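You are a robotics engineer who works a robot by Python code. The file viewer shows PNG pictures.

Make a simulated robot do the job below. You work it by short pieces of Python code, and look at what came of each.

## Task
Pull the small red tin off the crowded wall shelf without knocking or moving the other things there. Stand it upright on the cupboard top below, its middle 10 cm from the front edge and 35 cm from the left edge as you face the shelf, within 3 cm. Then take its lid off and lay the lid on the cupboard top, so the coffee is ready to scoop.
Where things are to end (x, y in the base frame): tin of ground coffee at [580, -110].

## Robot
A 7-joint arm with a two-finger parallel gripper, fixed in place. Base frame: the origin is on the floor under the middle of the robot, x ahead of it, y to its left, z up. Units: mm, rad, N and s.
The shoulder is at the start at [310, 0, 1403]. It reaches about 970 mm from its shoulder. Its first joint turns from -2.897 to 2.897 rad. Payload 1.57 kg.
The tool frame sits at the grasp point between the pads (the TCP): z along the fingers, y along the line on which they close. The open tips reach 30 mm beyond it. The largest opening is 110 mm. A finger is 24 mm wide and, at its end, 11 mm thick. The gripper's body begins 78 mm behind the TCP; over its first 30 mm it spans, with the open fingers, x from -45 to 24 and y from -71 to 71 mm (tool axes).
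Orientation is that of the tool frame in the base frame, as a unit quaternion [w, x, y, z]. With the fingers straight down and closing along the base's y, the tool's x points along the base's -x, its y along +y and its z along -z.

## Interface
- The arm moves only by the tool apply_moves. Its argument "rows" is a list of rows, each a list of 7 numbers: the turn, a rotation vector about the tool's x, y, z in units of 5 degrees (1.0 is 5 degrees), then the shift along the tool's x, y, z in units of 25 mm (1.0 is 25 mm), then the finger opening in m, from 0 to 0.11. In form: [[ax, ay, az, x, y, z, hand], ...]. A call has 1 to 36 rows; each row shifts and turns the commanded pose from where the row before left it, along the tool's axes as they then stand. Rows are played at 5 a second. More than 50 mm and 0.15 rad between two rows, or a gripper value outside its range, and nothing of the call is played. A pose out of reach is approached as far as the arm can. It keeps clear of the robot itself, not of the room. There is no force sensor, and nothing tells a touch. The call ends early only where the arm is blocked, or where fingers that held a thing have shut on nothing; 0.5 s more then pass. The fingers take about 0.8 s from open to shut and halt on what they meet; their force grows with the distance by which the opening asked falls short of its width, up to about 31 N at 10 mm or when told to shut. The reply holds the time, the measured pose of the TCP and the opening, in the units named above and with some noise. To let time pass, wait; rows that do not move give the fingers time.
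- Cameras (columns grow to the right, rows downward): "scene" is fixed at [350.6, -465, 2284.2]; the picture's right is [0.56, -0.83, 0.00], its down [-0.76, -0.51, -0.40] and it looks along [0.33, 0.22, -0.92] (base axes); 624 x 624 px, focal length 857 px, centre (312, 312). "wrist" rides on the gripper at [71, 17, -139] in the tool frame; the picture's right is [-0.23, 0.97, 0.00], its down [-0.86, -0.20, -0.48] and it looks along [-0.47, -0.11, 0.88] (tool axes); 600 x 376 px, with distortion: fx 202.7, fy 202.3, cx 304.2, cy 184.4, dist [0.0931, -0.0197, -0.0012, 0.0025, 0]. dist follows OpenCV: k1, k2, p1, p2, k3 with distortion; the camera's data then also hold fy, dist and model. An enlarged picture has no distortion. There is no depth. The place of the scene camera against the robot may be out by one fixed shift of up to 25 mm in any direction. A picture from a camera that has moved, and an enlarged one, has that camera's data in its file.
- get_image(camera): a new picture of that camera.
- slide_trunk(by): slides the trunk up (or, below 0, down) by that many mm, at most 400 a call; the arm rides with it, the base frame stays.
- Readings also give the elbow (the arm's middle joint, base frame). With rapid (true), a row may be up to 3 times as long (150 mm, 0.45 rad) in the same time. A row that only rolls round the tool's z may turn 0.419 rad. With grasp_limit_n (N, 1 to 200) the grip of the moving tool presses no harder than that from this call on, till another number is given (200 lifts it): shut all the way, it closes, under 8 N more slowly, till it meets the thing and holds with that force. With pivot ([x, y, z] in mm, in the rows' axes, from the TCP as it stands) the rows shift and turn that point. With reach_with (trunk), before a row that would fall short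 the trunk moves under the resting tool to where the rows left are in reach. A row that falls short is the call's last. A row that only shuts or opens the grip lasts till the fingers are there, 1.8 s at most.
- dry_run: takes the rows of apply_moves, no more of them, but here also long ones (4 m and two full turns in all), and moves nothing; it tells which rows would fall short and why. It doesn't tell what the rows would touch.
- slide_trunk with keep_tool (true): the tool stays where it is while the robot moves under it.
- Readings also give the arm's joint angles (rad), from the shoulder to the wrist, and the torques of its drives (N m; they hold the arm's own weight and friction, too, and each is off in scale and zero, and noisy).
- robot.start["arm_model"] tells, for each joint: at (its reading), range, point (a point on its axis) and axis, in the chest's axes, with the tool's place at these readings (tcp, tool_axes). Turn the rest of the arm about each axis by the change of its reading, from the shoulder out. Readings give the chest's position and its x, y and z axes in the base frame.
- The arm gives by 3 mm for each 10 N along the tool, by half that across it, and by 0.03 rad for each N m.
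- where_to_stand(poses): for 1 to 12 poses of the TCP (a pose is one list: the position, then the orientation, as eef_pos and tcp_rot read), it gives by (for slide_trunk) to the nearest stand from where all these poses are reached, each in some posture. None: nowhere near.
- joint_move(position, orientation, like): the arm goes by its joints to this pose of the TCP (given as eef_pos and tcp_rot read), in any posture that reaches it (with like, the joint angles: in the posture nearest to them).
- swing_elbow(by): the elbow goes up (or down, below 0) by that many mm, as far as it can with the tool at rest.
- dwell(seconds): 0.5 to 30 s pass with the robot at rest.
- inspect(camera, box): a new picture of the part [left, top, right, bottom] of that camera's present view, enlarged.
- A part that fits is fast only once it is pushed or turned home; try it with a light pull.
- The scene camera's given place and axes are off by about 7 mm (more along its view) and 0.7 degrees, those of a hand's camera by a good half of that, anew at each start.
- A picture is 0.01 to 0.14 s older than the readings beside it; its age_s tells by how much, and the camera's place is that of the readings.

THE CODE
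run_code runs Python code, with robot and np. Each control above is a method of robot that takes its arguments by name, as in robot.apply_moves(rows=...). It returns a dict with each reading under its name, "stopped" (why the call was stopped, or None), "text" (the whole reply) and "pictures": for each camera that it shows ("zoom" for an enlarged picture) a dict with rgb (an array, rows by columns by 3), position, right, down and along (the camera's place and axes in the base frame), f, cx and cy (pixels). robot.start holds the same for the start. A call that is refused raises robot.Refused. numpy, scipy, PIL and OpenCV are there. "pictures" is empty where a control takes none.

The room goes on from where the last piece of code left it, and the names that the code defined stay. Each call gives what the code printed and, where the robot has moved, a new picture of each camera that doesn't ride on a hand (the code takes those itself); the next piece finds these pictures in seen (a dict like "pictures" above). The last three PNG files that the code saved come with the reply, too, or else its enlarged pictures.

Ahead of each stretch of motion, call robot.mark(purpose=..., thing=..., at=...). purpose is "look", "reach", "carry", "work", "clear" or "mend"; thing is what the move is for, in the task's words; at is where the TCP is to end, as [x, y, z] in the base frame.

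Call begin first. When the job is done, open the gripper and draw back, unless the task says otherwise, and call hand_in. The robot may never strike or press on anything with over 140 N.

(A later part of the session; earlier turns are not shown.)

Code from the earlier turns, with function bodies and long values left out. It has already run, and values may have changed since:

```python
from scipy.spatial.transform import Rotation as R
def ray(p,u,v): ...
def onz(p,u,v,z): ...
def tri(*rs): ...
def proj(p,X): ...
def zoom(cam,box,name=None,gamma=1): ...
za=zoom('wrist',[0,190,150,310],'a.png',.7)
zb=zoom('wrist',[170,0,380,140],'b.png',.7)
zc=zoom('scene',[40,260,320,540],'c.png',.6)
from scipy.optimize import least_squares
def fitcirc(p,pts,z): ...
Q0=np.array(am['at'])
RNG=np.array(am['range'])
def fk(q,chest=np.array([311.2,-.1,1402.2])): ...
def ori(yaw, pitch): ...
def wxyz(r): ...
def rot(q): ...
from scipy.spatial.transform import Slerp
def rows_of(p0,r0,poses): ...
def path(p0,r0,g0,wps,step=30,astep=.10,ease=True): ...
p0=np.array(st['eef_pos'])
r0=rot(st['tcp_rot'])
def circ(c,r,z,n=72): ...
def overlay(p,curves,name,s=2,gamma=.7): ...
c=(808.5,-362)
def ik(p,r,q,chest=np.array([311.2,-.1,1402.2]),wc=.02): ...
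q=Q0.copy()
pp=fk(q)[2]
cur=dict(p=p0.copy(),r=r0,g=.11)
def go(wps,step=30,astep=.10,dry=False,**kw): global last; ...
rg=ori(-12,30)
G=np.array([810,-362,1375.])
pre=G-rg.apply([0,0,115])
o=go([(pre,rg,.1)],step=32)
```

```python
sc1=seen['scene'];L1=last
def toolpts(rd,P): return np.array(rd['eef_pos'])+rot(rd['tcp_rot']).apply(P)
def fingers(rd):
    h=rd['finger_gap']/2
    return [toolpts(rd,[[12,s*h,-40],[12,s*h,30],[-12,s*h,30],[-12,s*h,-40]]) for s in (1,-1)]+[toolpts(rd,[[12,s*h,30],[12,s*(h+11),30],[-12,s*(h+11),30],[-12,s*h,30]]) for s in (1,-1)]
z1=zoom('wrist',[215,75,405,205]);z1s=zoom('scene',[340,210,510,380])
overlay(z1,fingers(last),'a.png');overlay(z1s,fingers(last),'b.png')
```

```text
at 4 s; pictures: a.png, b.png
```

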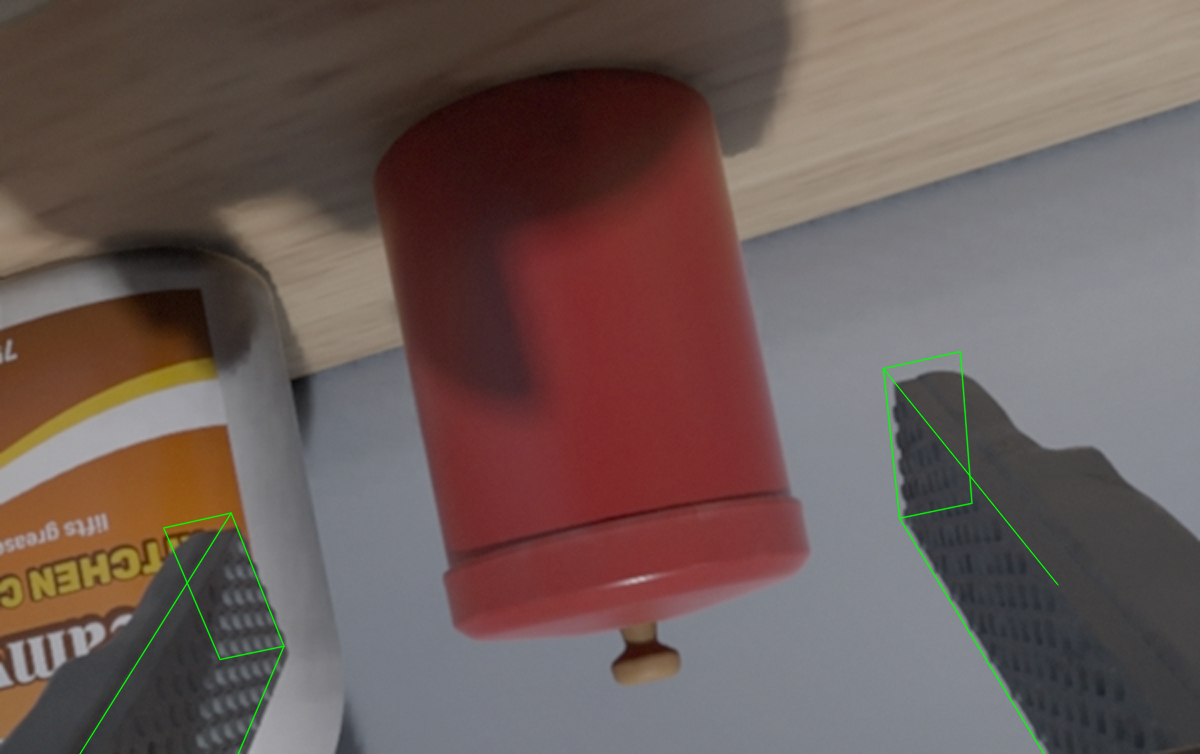

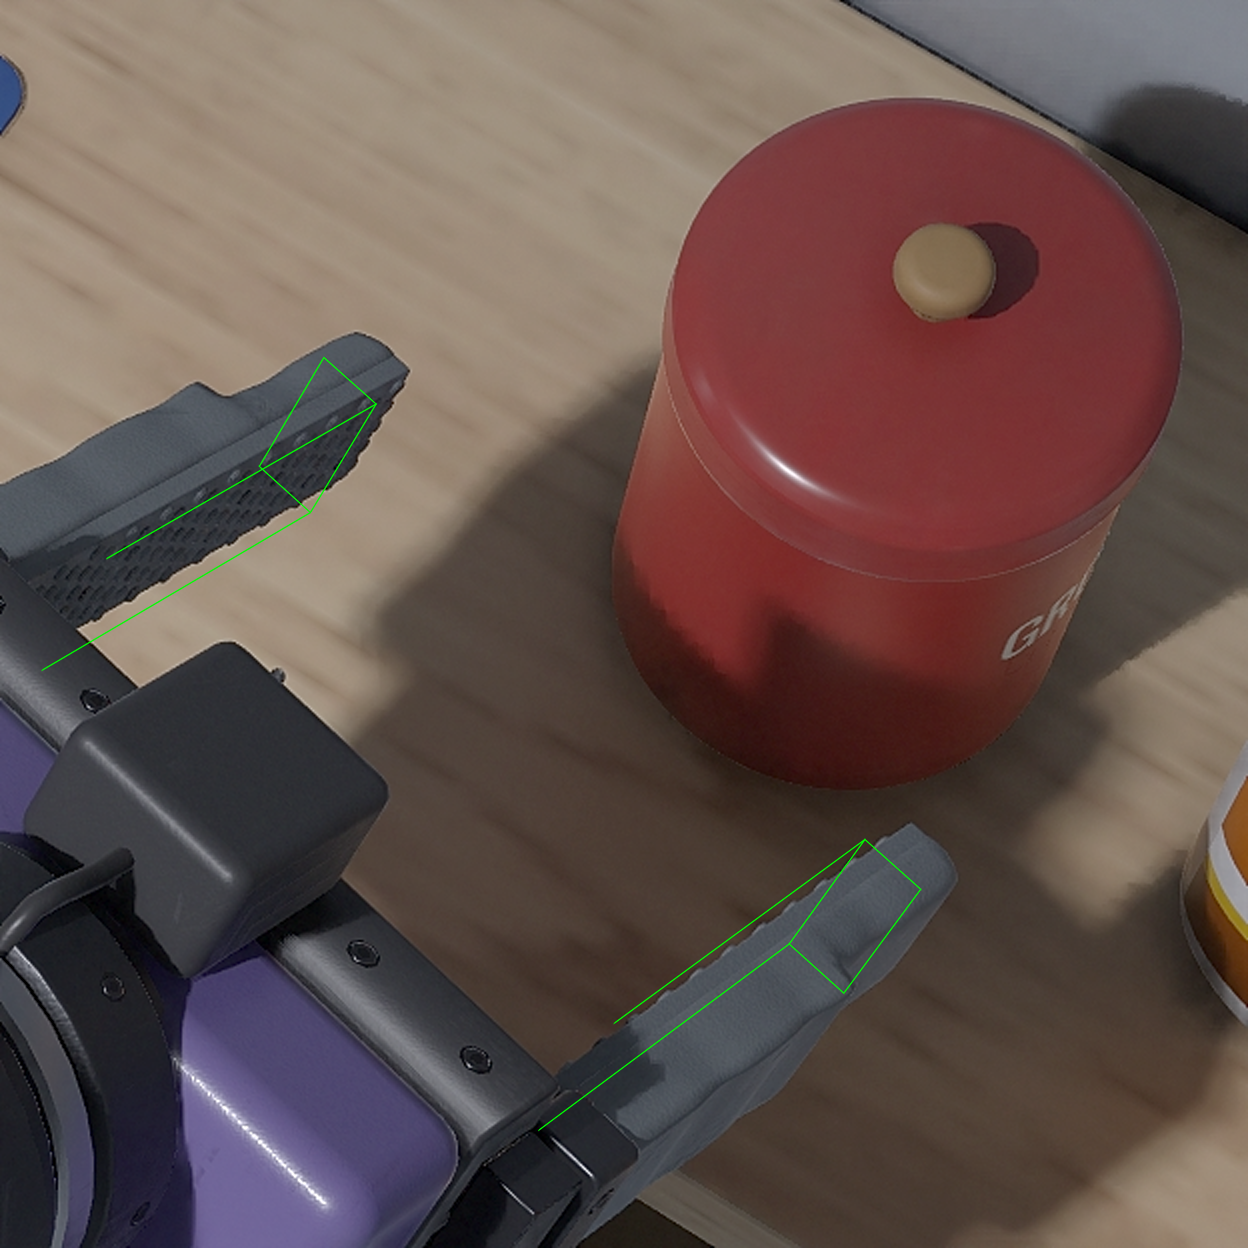

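```python
offs=[]
for s,(u,v) in ((1,(409,369)),(-1,(906,820))):
    X=toolpts(L1,[-12,s*49.8,30]);offs.append(onz(z1s,u/2,v/2,X[2])-X)
print(offs);off=np.mean(offs,0)
def sray(p,u,v): o,d=ray(p,u,v);return o-off,d
kn,e=tri(sray(z1s,472,136),ray(z1,323,332));print('knob',kn,e)
print(tri(sray(z1s,472,136),ray(z1,323,332),ray(za,127,273)))
def onplane(p,u,v,X,n=None):
    o,d=ray(p,u,v)
    if n is None: n=np.array(X)-o;n[2]=0
    return o+d*((np.array(X)-o)@n)/(d@n)
for nm,(u,v) in dict(kl=(612,670),kr=(681,658),ktop=(650,682),kunder=(642,644),lidtop=(637,623),lidL=(445,575),lidR=(801,500),bL=(405,350),bR=(748,280),b0L=(374,185),b0R=(712,112)).items():
    print(nm,onplane(z1,u/2,v/2,kn).round(1))
for z in (1322,1326,1330,1334): print(z,fitcirc(z1,np.array([(376,170),(400,137),(450,105),(520,78),(600,68),(660,73),(700,93)])/2,z))
```

```text
[array([ 7.83991747, -1.13105817,  0.        ]), array([ 6.07967694, -3.56200699,  0.        ])]
knob [ 807.9 -358.9 1442.7] [0.9, 0.9]
(array([ 807.8, -358.4, 1441.1]), [1.3, 1.9, 2.3])
kl [ 806.3 -365.  1442.8]
kr [ 810.1 -350.8 1443.2]
ktop [ 808.2 -358.  1446.9]
kunder [ 808.1 -358.  1438.7]
lidtop [ 808.1 -358.1 1434.1]
lidL [ 798.3 -394.8 1415.9]
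lidR [ 818.1 -320.6 1415.8]
bL [ 798.6 -393.7 1366.8]
bR [ 817.8 -321.9 1368. ]
b0L [ 798.7 -393.2 1330.3]
b0R [ 817.8 -322.  1331.2]
1322 (array([ 833.1, -364.3,   39.9]), np.float64(0.42))
1326 (array([ 824.1, -361.9,   38.6]), np.float64(0.4))
1330 (array([ 815.1, -359.5,   37.2]), np.float64(0.39))
1334 (array([ 806.1, -357.2,   35.9]), np.float64(0.37))
at 4 s; pictures: none, as the robot has not moved
```

```python
G=np.array([809,-358.0,1378.])
robot.mark(purpose='reach',thing='small red tin',at=G.tolist())
o=go([(G-rg.apply([0,0,70]),rg,.098),(G,rg,.098)],step=20)
if o:
    last=robot.apply_moves(rows=[[0,0,0,0,0,0,0.0]],grasp_limit_n=25);cur['g']=0.0;print(last['text']);L2=last
    z2=zoom('wrist',[150,0,470,230]);overlay(z2,[circ((810,-358.3),37.2,1331.5)],'a.png')
    z2s=zoom('scene',[380,200,550,370]);overlay(z2s,[],'b.png',s=1)
```

```text
8 rows: every row is in reach
time: 6.3
eef_pos: [809.5, -360.4, 1377.5]
tcp_rot: [0.498, 0.09, 0.861, -0.05]
finger_gap: 99.6
joint angles: [1.606, 1.264, -1.023, 2.044, 1.031, -1.25, 0.457]
joint torques: [-1.95, 18.52, 6.04, 0.91, -0.55, 1.05, 0.02]
elbow: [330.5, -373.7, 1307.2]
joints allow a turn about the tool's z of: [3.316, -3.142]
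trunk travel left (down, up): [-578.0, 32.0]
chest position: [308.7, -0.7, 1403.3]
chest axes: [[1.0, 0.0, -0.0004], [0.0, 1.0, 0.0008], [0.0004, -0.0008, 1.0]]
stopped None err [ 0.5 -2.4 -0.5] [ 0.003 -0.002  0.003]
time: 7.8
eef_pos: [809.3, -360.6, 1378.0]
tcp_rot: [0.499, 0.089, 0.86, -0.052]
finger_gap: 73.1
joint angles: [1.607, 1.262, -1.021, 2.047, 1.026, -1.248, 0.457]
joint torques: [-1.84, 18.85, 6.2, 0.97, -0.62, 1.22, 0.02]
elbow: [327.8, -370.6, 1306.3]
joints allow a turn about the tool's z of: [3.316, -3.142]
trunk travel left (down, up): [-578.0, 32.0]
chest position: [308.7, -0.7, 1403.3]
chest axes: [[1.0, 0.0, -0.0005], [0.0, 1.0, 0.0008], [0.0005, -0.0008, 1.0]]
at 8 s; pictures: scene, a.png, b.png
```

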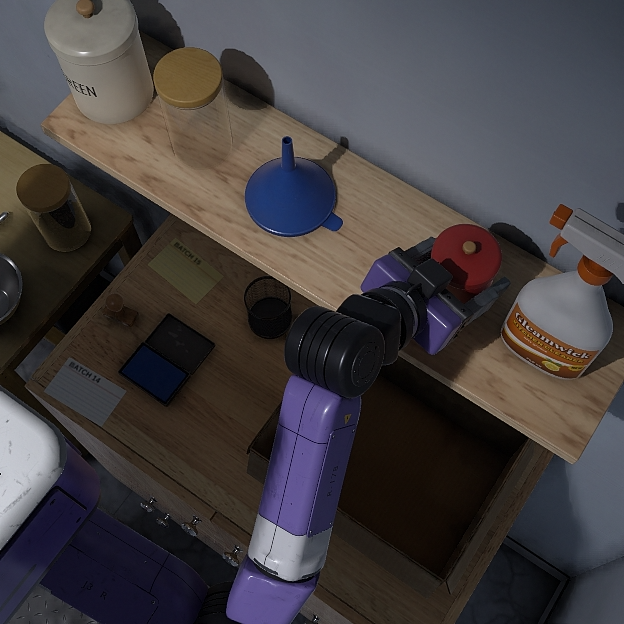

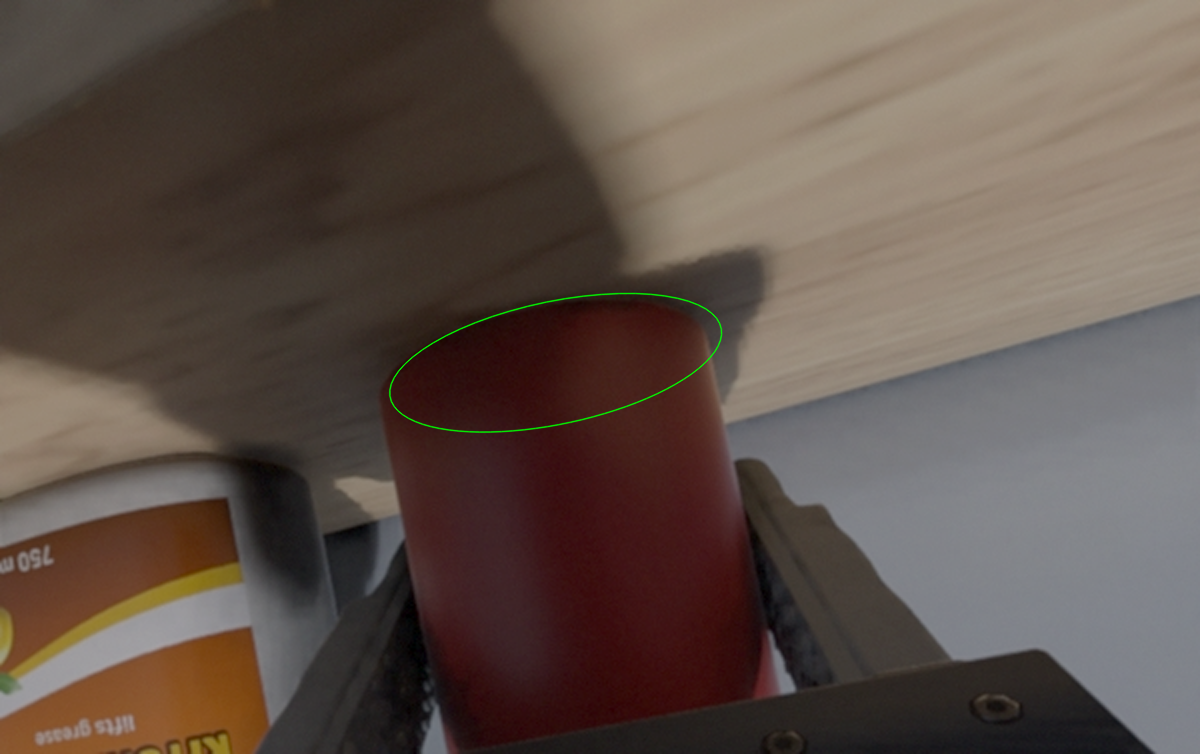

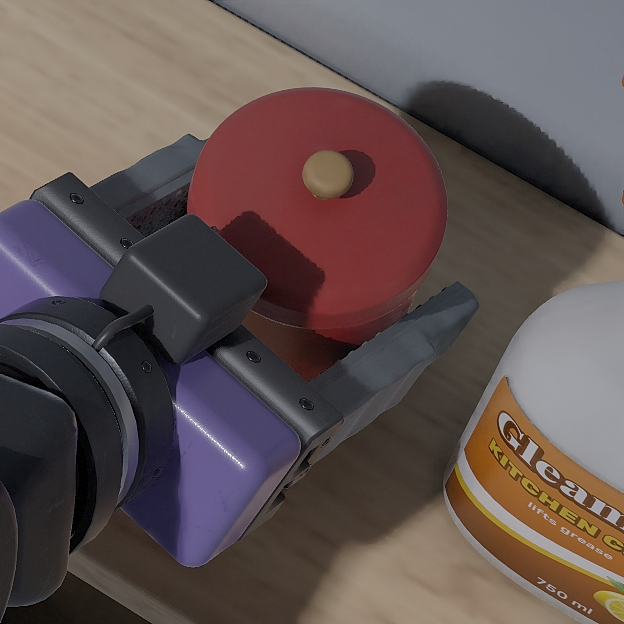

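```python
def poses_of(rows,p,r):
    out=[]
    for a in rows:
        p=p+r.apply(np.array(a[3:6])*25);r=r*R.from_rotvec(np.array(a[:3])*np.radians(5));out.append((p,r))
    return out
def boxd(P,lo,hi):
    return np.linalg.norm(np.maximum(0,np.maximum(np.array(lo)-P,P-np.array(hi))),axis=1).min()
body=np.array([[x,y,z] for x in (-45,-10,24) for y in (-71,0,71) for z in (-78,-108,-140)]+[[x,y,z] for x in (-12,12) for y in (-60,60) for z in (30,0,-40)]+[[95,y,z] for y in (-10,45) for z in (-125,-170)])
carry=[([803,-357,1398],rg,0),([650,-345,1408],ori(-3,30),0),([615,-330,1310],ori(6,30),0),([622,-280,1165],ori(15,30),0),([618,-130,1055],ori(15,30),0),([588,-107,978],ori(3,30),0),([580,-108,925],ori(0,30),0)]
rows=path(cur['p'],cur['r'],0,carry,30)
for p,r in poses_of(rows,cur['p'],cur['r']):
    P=np.r_[p+r.apply(body),circ(p,39,p[2]-47),circ(p,39,p[2]),circ(p,39,p[2]+50)]
    print(p.round(),'shelf',boxd(P,[700,-600,1305],[920,220,1331]).round(),'box',boxd(P,[560,-550,830],[860,-188,980]).round(),'wrist',np.linalg.norm(p-r.apply([0,0,243])-[309,0,1403]).round())
print(robot.dry_run(rows=rows)['text'])
T=np.array([580,-108,876.])
more=rows_of(carry[-1][0],carry[-1][1],[(T,ori(0,30),0),([570,-108,950],ori(0,45),0),([580,-110,990],ori(0,90),0),([580,-110,962],ori(0,90),0)])
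print(len(rows+more),robot.dry_run(rows=rows+more)['text'])
```

```text
[ 807. -358. 1390.] shelf 12.0 box 363.0 wrist 442.0
[ 799. -357. 1399.] shelf 21.0 box 372.0 wrist 440.0
[ 775. -355. 1403.] shelf 25.0 box 376.0 wrist 428.0
[ 741. -353. 1405.] shelf 27.0 box 378.0 wrist 412.0
[ 704. -350. 1407.] shelf 29.0 box 380.0 wrist 397.0
[ 672. -348. 1408.] shelf 30.0 box 381.0 wrist 385.0
[ 650. -345. 1408.] shelf 32.0 box 381.0 wrist 380.0
[ 636. -342. 1395.] shelf 30.0 box 368.0 wrist 377.0
[ 624. -338. 1364.] shelf 37.0 box 337.0 wrist 370.0
[ 616. -333. 1328.] shelf 45.0 box 301.0 wrist 366.0
[ 615. -328. 1299.] shelf 46.0 box 272.0 wrist 366.0
[ 616. -321. 1270.] shelf 45.0 box 243.0 wrist 365.0
[ 618. -312. 1240.] shelf 45.0 box 213.0 wrist 366.0
[ 620. -302. 1211.] shelf 60.0 box 184.0 wrist 368.0
[ 622. -291. 1185.] shelf 81.0 box 158.0 wrist 370.0
[ 622. -278. 1162.] shelf 101.0 box 135.0 wrist 370.0
[ 622. -259. 1143.] shelf 119.0 box 116.0 wrist 360.0
[ 622. -233. 1126.] shelf 135.0 box 99.0 wrist 345.0
[ 621. -204. 1111.] shelf 150.0 box 84.0 wrist 329.0
[ 620. -176. 1095.] shelf 165.0 box 68.0 wrist 315.0
[ 619. -151. 1079.] shelf 181.0 box 52.0 wrist 308.0
[ 618. -133. 1060.] shelf 199.0 box 37.0 wrist 309.0
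[ 613. -121. 1037.] shelf 223.0 box 29.0 wrist 311.0
[ 601. -112. 1010.] shelf 252.0 box 20.0 wrist 316.0
[ 589. -107.  983.] shelf 282.0 box 21.0 wrist 330.0
[ 583. -107.  954.] shelf 310.0 box 21.0 wrist 352.0
[ 581. -108.  935.] shelf 330.0 box 20.0 wrist 369.0
[ 580. -108.  925.] shelf 340.0 box 20.0 wrist 377.0
every row is in reach
32 every row is in reach
at 8 s; pictures: scene
```

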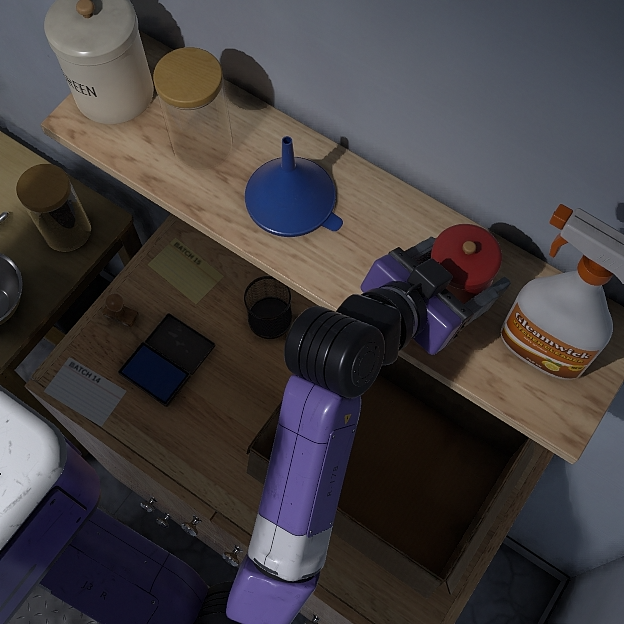

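```python
robot.mark(purpose='carry',thing='small red tin',at=[580,-110,877])
o=go(carry,step=30)
L3=last
w3=robot.get_image(camera='wrist')['pictures']['wrist']
overlay(w3,[circ((580,-110),37.2,830),np.array([[480,y,830.] for y in range(-250,0,10)])],'a.png',gamma=.6)
```

```text
28 rows: every row is in reach
time: 10.3
eef_pos: [648.9, -345.5, 1409.2]
tcp_rot: [0.501, 0.021, 0.865, -0.011]
finger_gap: 49.4
joint angles: [1.806, 1.07, -0.672, 2.257, 1.412, -1.534, 0.173]
joint torques: [-2.52, 17.78, 2.6, -0.25, -0.25, 1.22, 0.02]
elbow: [252.0, -345.7, 1243.9]
joints allow a turn about the tool's z of: [2.967, -3.142]
trunk travel left (down, up): [-577.0, 33.0]
chest position: [309.5, -0.8, 1401.2]
chest axes: [[1.0, 0.0, -0.0003], [0.0, 1.0, 0.0007], [0.0003, -0.0007, 1.0]]
stopped in row 8: the held thing left the tool; the commanded pose is now the measured one
stopped stopped in row 8: the held thing left the tool; the commanded pose is now the measured one err [  68.9 -237.5  484.2] [ 0.002 -0.003 -0.047]
code5:33: RuntimeWarning: invalid value encountered in cast
  uv=(proj(p,c)*s*16).astype(np.int32)
at 10 s; pictures: scene, a.png
```

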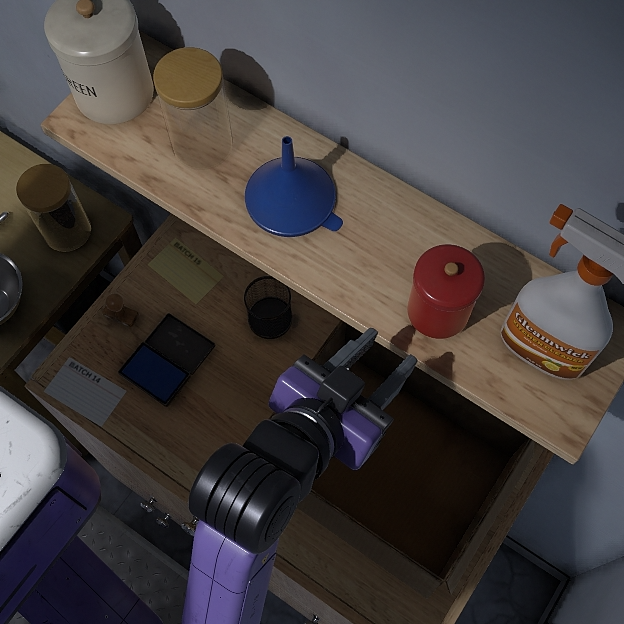

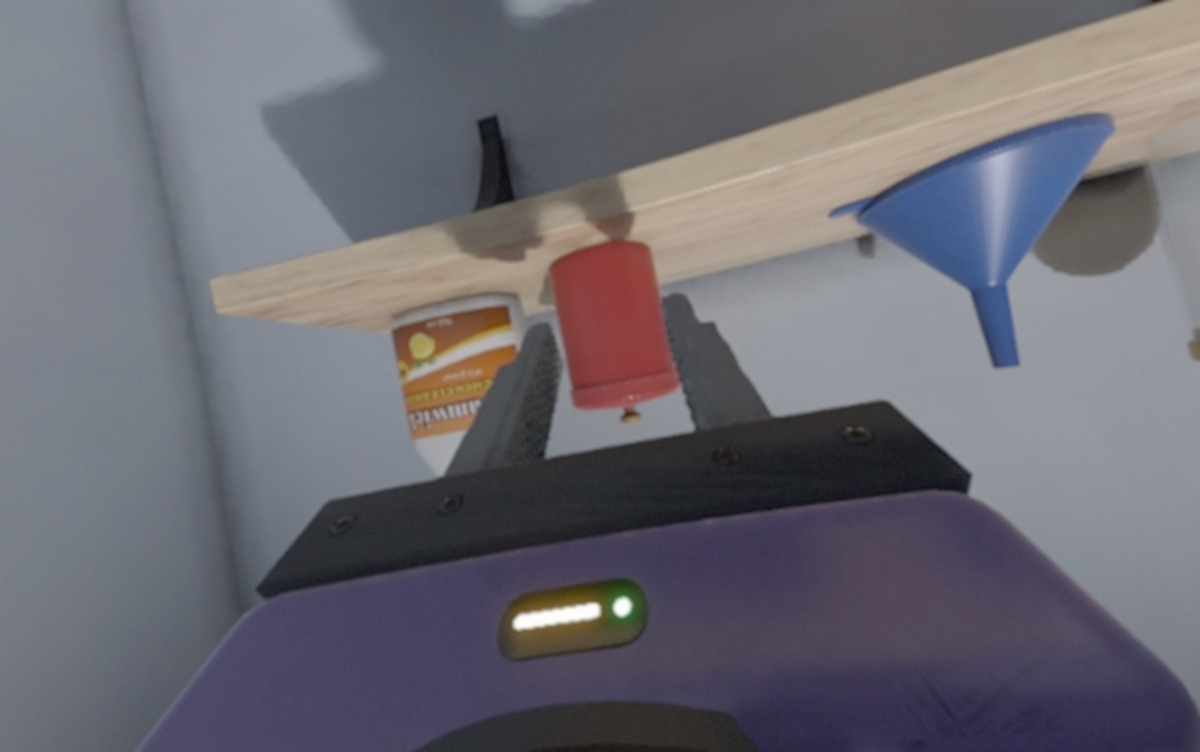

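```python
cur.update(p=np.array(last['eef_pos']),r=rot(last['tcp_rot']),g=last['finger_gap']/1000)
z3=zoom('wrist',[215,105,405,225]);z3s=zoom('scene',[340,220,510,390])
overlay(z3,fingers(last),'a.png');overlay(z3s,fingers(last),'b.png')
```

```text
at 11 s; pictures: a.png, b.png
```

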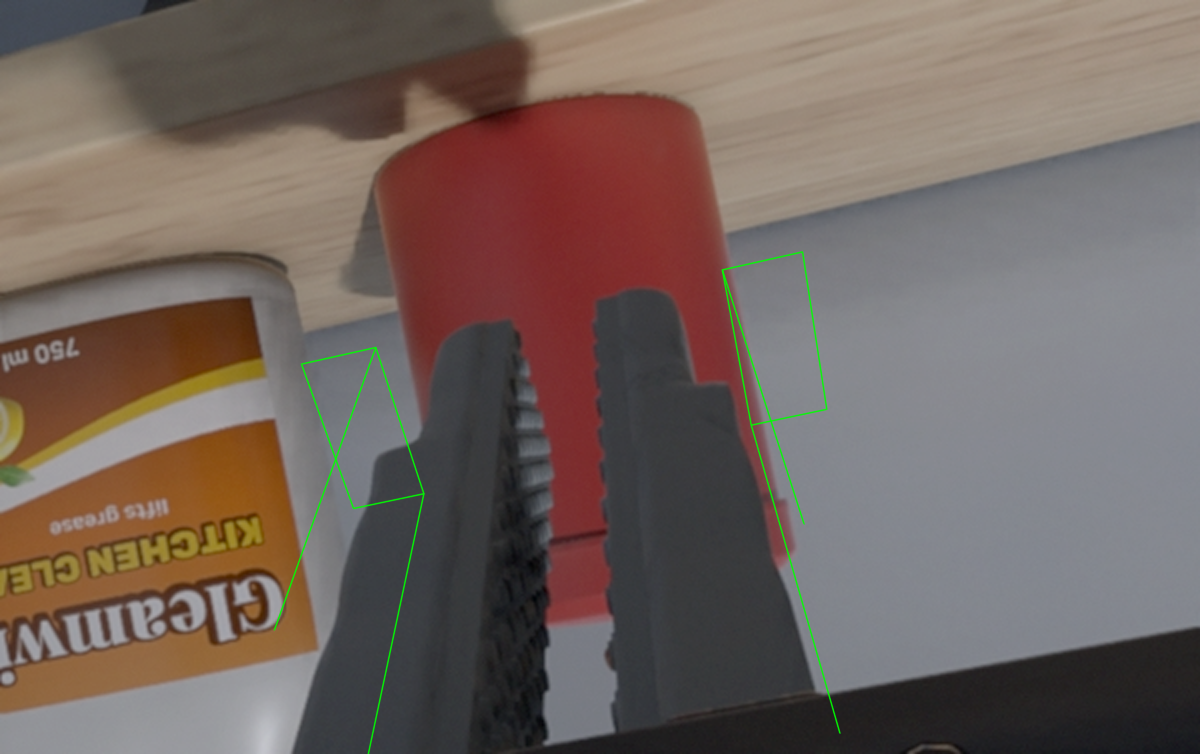

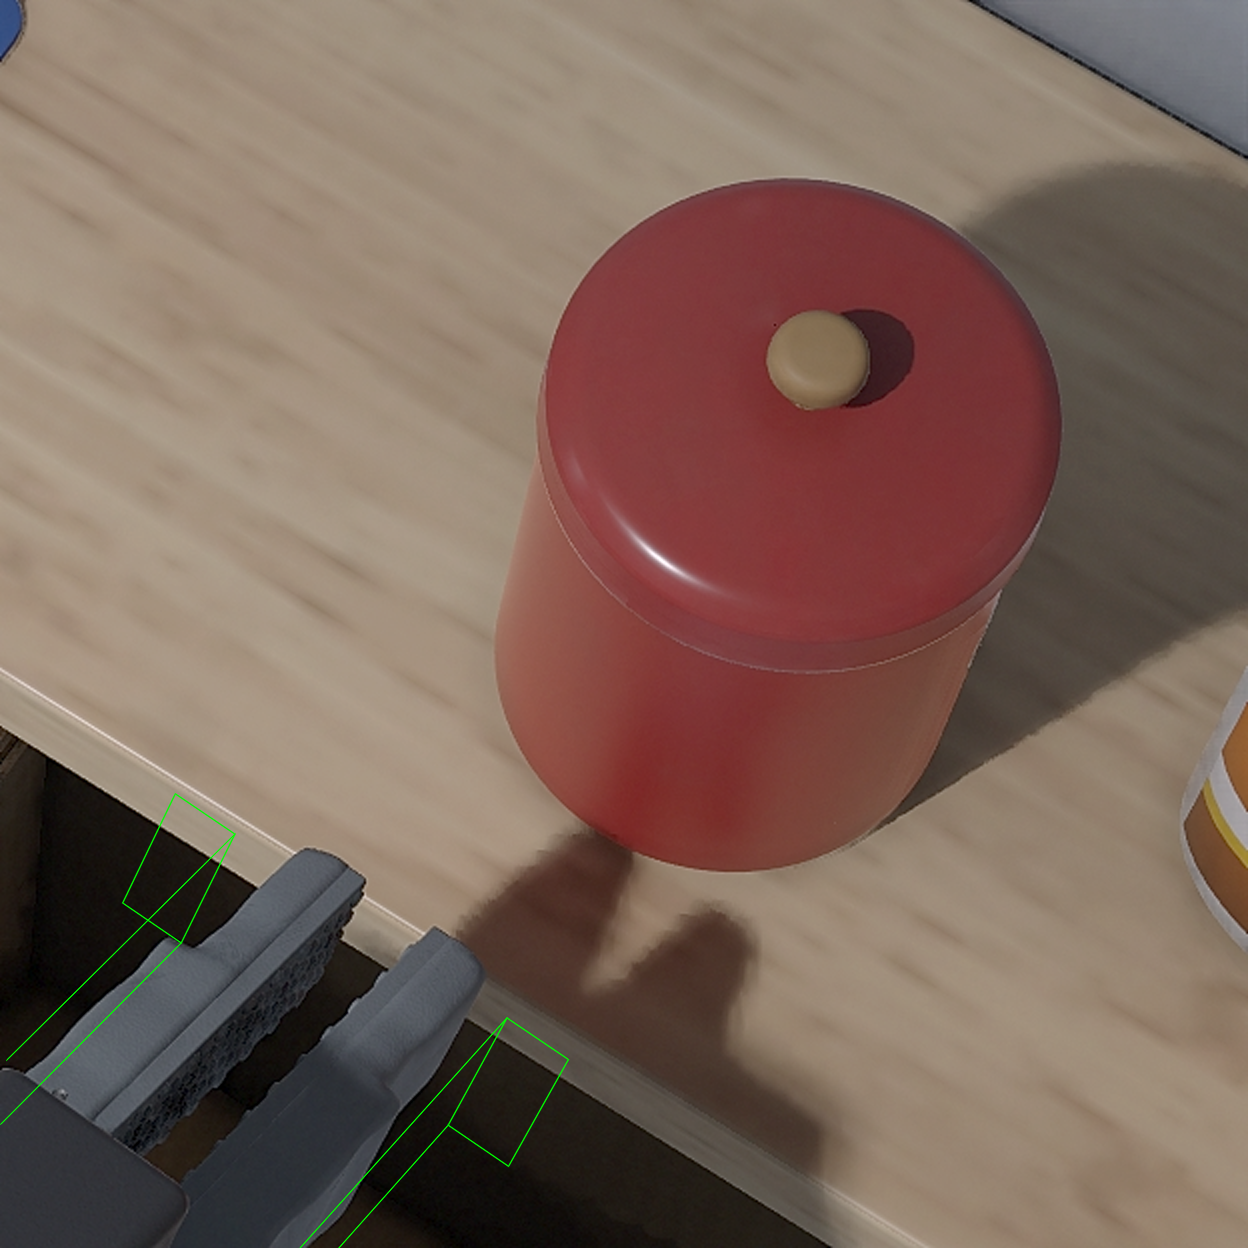

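```python
d=onz(z3s,409.3,180,1442.7)-onz(z1s,472,136,1442.7);print(d)
c2=np.array([809.5,-358.6])+d[:2];print(c2)
for z in (1329,1331,1333): print(z,fitcirc(z3,np.array([(378,172),(400,152),(450,127),(520,105),(600,93),(660,96),(693,108)])/2,z))
print(set(a[6] for a in path(G,rg,0.0,carry,30)))
g=robot.get_image(camera='wrist');print(g['text'])
```

```text
[-33.99067296   2.0427357    0.        ]
[ 775.50932704 -356.5572643 ]
1329 (array([ 781.6, -358. ,   37.5]), np.float64(0.25))
1331 (array([ 775. , -357.1,   36.6]), np.float64(0.25))
1333 (array([ 768.4, -356.3,   35.8]), np.float64(0.24))
{0.0}
taken
at 11 s; pictures: none, as the robot has not moved
```

```python
rg=ori(-4,30);G=np.array([779,-356.5,1378.])
robot.mark(purpose='mend',thing='small red tin',at=G.tolist())
mid=np.array([690,-350,1408.])
poses=[(cur['p']+(mid-cur['p'])*t,rg,.1) for t in (.06,.16,.3,.48,.72,1)]
poses+=[(mid+(G-mid)*t,rg,.1) for t in (.17,.37,.57,.76,.9,.98,1)]
rows=rows_of(cur['p'],cur['r'],poses)
print(robot.dry_run(rows=rows)['text'])
last=robot.apply_moves(rows=rows,grasp_limit_n=200);print(last['text'])
cur.update(p=G.copy(),r=rg,g=.1)
if not last['stopped'] and np.linalg.norm(np.array(last['eef_pos'])-G)<5:
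    last=robot.apply_moves(rows=[[0,0,0,0,0,0,0.0]]*2);cur['g']=0.0;print(last['text']);L2=last
z2=zoom('wrist',[150,0,470,230]);overlay(z2,[circ(c2,37,1331)],'a.png')
z2s=zoom('scene',[360,210,530,380]);overlay(z2s,[],'b.png',s=1)
```

```text
every row is in reach
time: 14.8
eef_pos: [777.9, -356.6, 1377.9]
tcp_rot: [0.498, 0.03, 0.866, -0.018]
finger_gap: 99.9
joint angles: [1.566, 1.084, -0.806, 2.058, 1.134, -1.408, 0.176]
joint torques: [-1.86, 18.74, 4.28, 1.99, -0.15, 1.21, -0.02]
elbow: [341.4, -352.5, 1250.2]
joints allow a turn about the tool's z of: [3.142, -3.316]
trunk travel left (down, up): [-577.0, 33.0]
chest position: [309.7, -0.8, 1401.6]
chest axes: [[1.0, 0.0, -0.0004], [0.0, 1.0, 0.0007], [0.0004, -0.0007, 1.0]]
time: 15.8
eef_pos: [777.8, -356.6, 1376.9]
tcp_rot: [0.498, 0.03, 0.866, -0.018]
finger_gap: 73.7
joint angles: [1.576, 1.094, -0.817, 2.058, 1.143, -1.398, 0.182]
joint torques: [-2.22, 19.07, 4.12, 1.38, 0.0, 0.92, 0.04]
elbow: [335.5, -351.1, 1248.5]
joints allow a turn about the tool's z of: [3.142, -3.316]
trunk travel left (down, up): [-577.0, 33.0]
chest position: [311.0, -0.4, 1401.3]
chest axes: [[1.0, 0.0, -0.0004], [0.0, 1.0, 0.0008], [0.0004, -0.0008, 1.0]]
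at 16 s; pictures: scene, a.png, b.png
```

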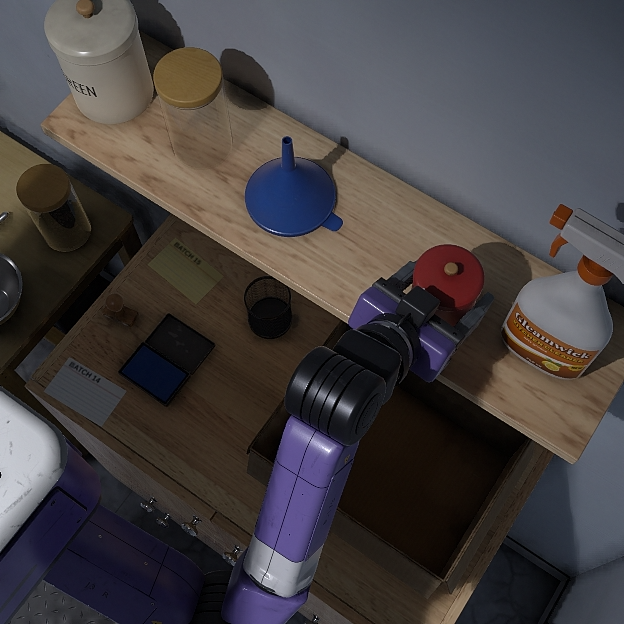

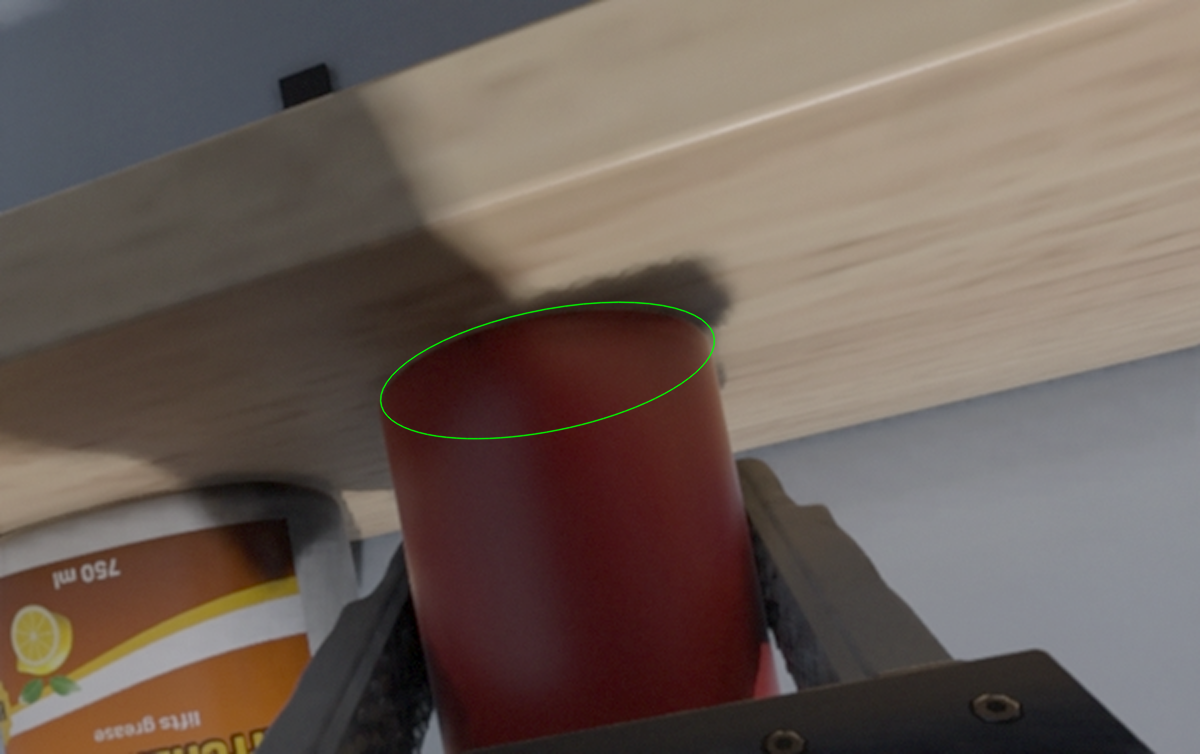

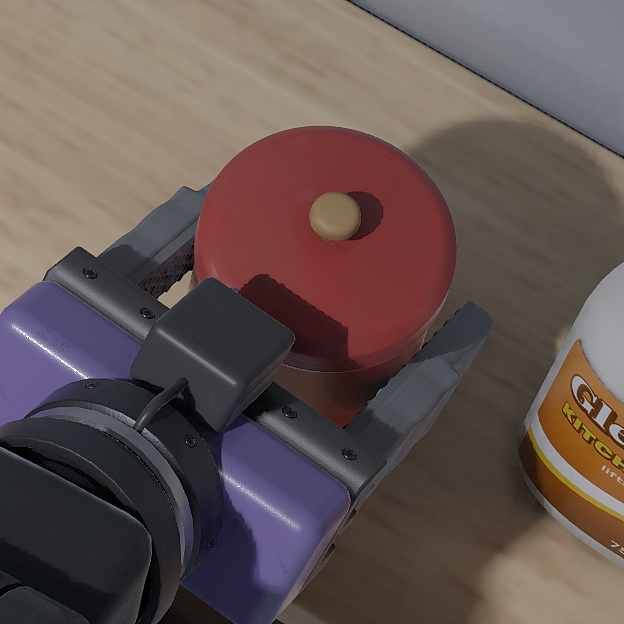

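```python
robot.mark(purpose='carry',thing='small red tin',at=[580,-110,877])
o=go([(G+[0,0,15],rg,0.0)],step=8)
z4=zoom('wrist',[150,0,470,230])
tin_local=rot(L2['tcp_rot']).inv().apply(circ(c2,37,1331)-np.array(L2['eef_pos']))
overlay(z4,[toolpts(last,tin_local)],'a.png')
```

```text
4 rows: every row is in reach
time: 16.8
eef_pos: [777.1, -356.5, 1391.5]
tcp_rot: [0.5, 0.03, 0.866, -0.017]
finger_gap: 73.7
joint angles: [1.564, 1.126, -0.794, 2.046, 1.164, -1.414, 0.197]
joint torques: [-2.22, 19.62, 5.01, 1.51, -0.18, 1.39, -0.03]
elbow: [340.2, -356.5, 1263.0]
joints allow a turn about the tool's z of: [3.142, -3.316]
trunk travel left (down, up): [-577.0, 33.0]
chest position: [311.0, -0.5, 1401.3]
chest axes: [[1.0, 0.0, -0.0004], [0.0, 1.0, 0.0008], [0.0004, -0.0008, 1.0]]
stopped None err [-1.9  0.  -1.5] [ 0.001 -0.     0.001]
at 17 s; pictures: scene, a.png
```

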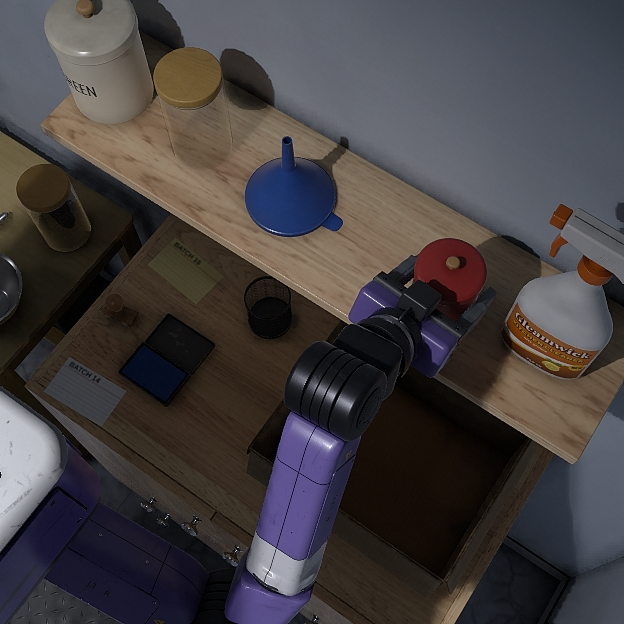

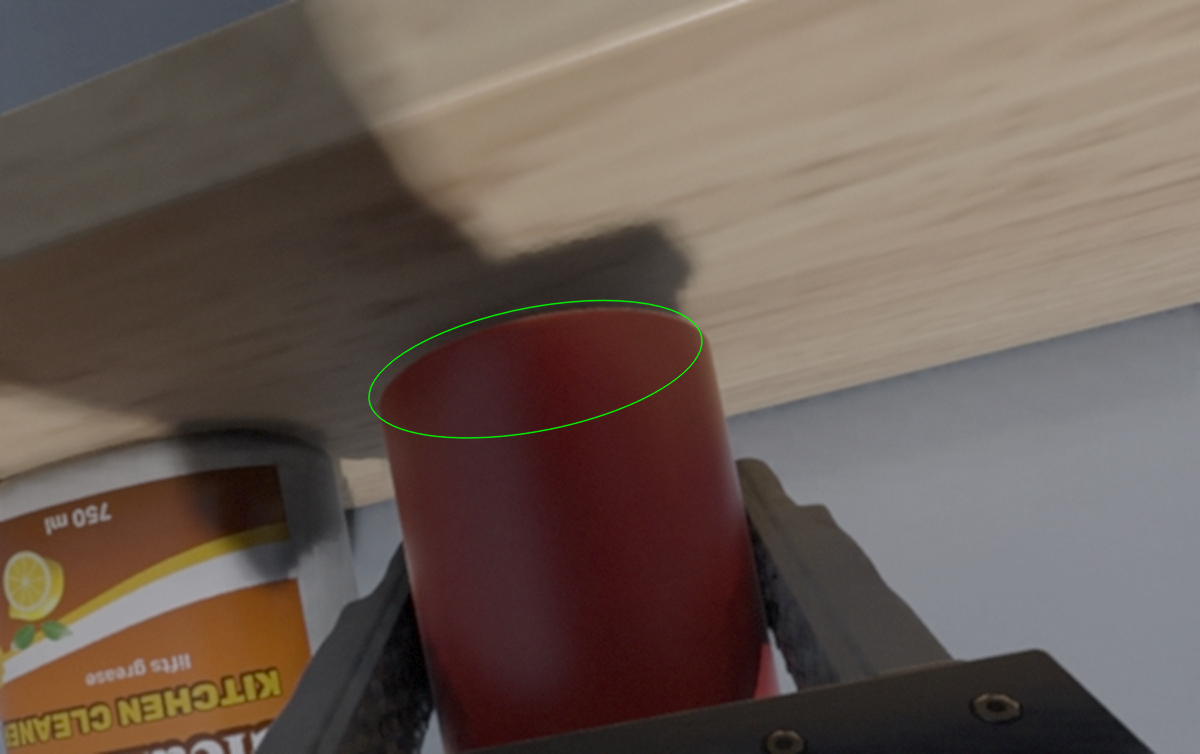

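```python
carry=[([745,-354,1402],rg,0),([650,-345,1405],ori(0,30),0),([615,-330,1310],ori(7,30),0),([622,-280,1165],ori(15,30),0),([618,-130,1057],ori(15,30),0),([588,-106,980],ori(2,30),0),([582,-108,925],ori(0,30),0)]
o=go(carry,step=24)
L3=last
w3=robot.get_image(camera='wrist')['pictures']['wrist']
overlay(w3,[circ((580,-110),37.2,830),np.array([[480,y,830.] for y in range(-200,0,10)])] if not last['stopped'] else [],'a.png',gamma=.6)
```

```text
32 rows: every row is in reach
time: 24.0
eef_pos: [581.1, -110.2, 924.8]
tcp_rot: [0.496, 0.0, 0.868, 0.0]
finger_gap: 73.7
joint angles: [1.74, -0.749, -0.248, 2.267, 0.874, -1.534, -1.592]
joint torques: [-2.23, -4.29, -5.44, 7.98, 1.37, 0.0, -0.04]
elbow: [360.4, 227.2, 1096.1]
joints allow a turn about the tool's z of: [5.061, -5.934]
trunk travel left (down, up): [-577.0, 33.0]
chest position: [310.0, 0.1, 1402.0]
chest axes: [[1.0, 0.0, -0.0004], [0.0, 1.0, -0.0004], [0.0004, 0.0004, 1.0]]
stopped None err [-0.9 -2.2 -0.2] [0.    0.009 0.   ]
at 24 s; pictures: scene, a.png
```

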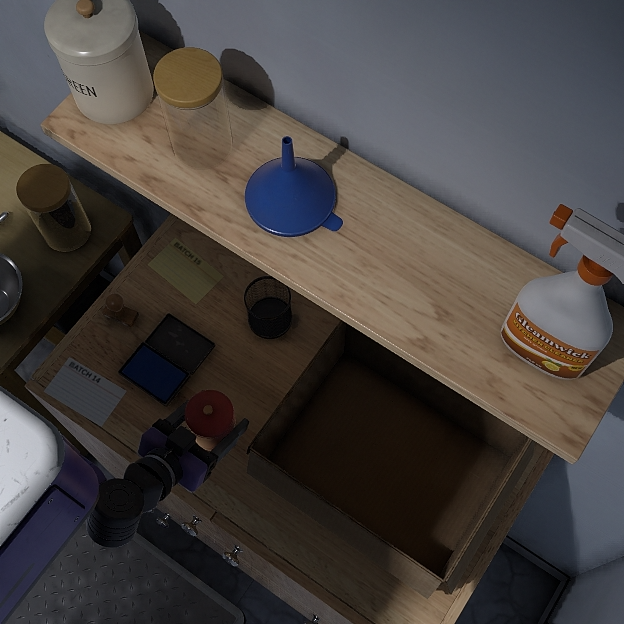

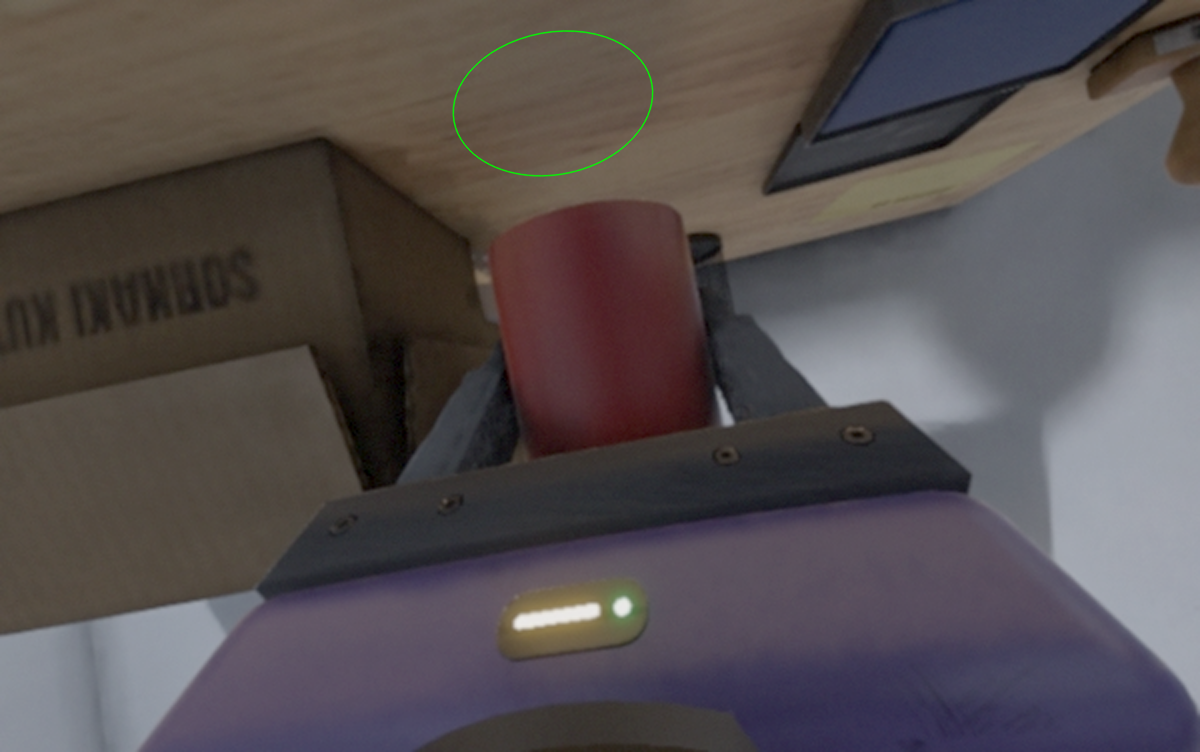

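```python
z5=zoom('wrist',[110,10,430,210]);overlay(z5,[],'a.png',gamma=.6)
z5s=zoom('scene',[130,330,290,490]);overlay(z5s,fingers(last),'b.png',gamma=.45)
print('box corner',tri(ray(w3,163,69),ray(zb,159,167)),tri(ray(w3,163,69),sray(zc,461,473)))
print('pad lid corner',tri(ray(w3,381,95),ray(zb,345,253)))
z6=zoom('wrist',[150,0,470,230]);overlay(z6,[],'c.png')
```

```text
box corner (array([ 566.3, -193.5,  824.7]), [0.8, 0.8]) (array([ 556.2, -185.9,  832.2]), [0.4, 0.4])
pad lid corner (array([711. ,   1. , 825.4]), [0.3, 0.3])
at 24 s; pictures: a.png, b.png, c.png
```

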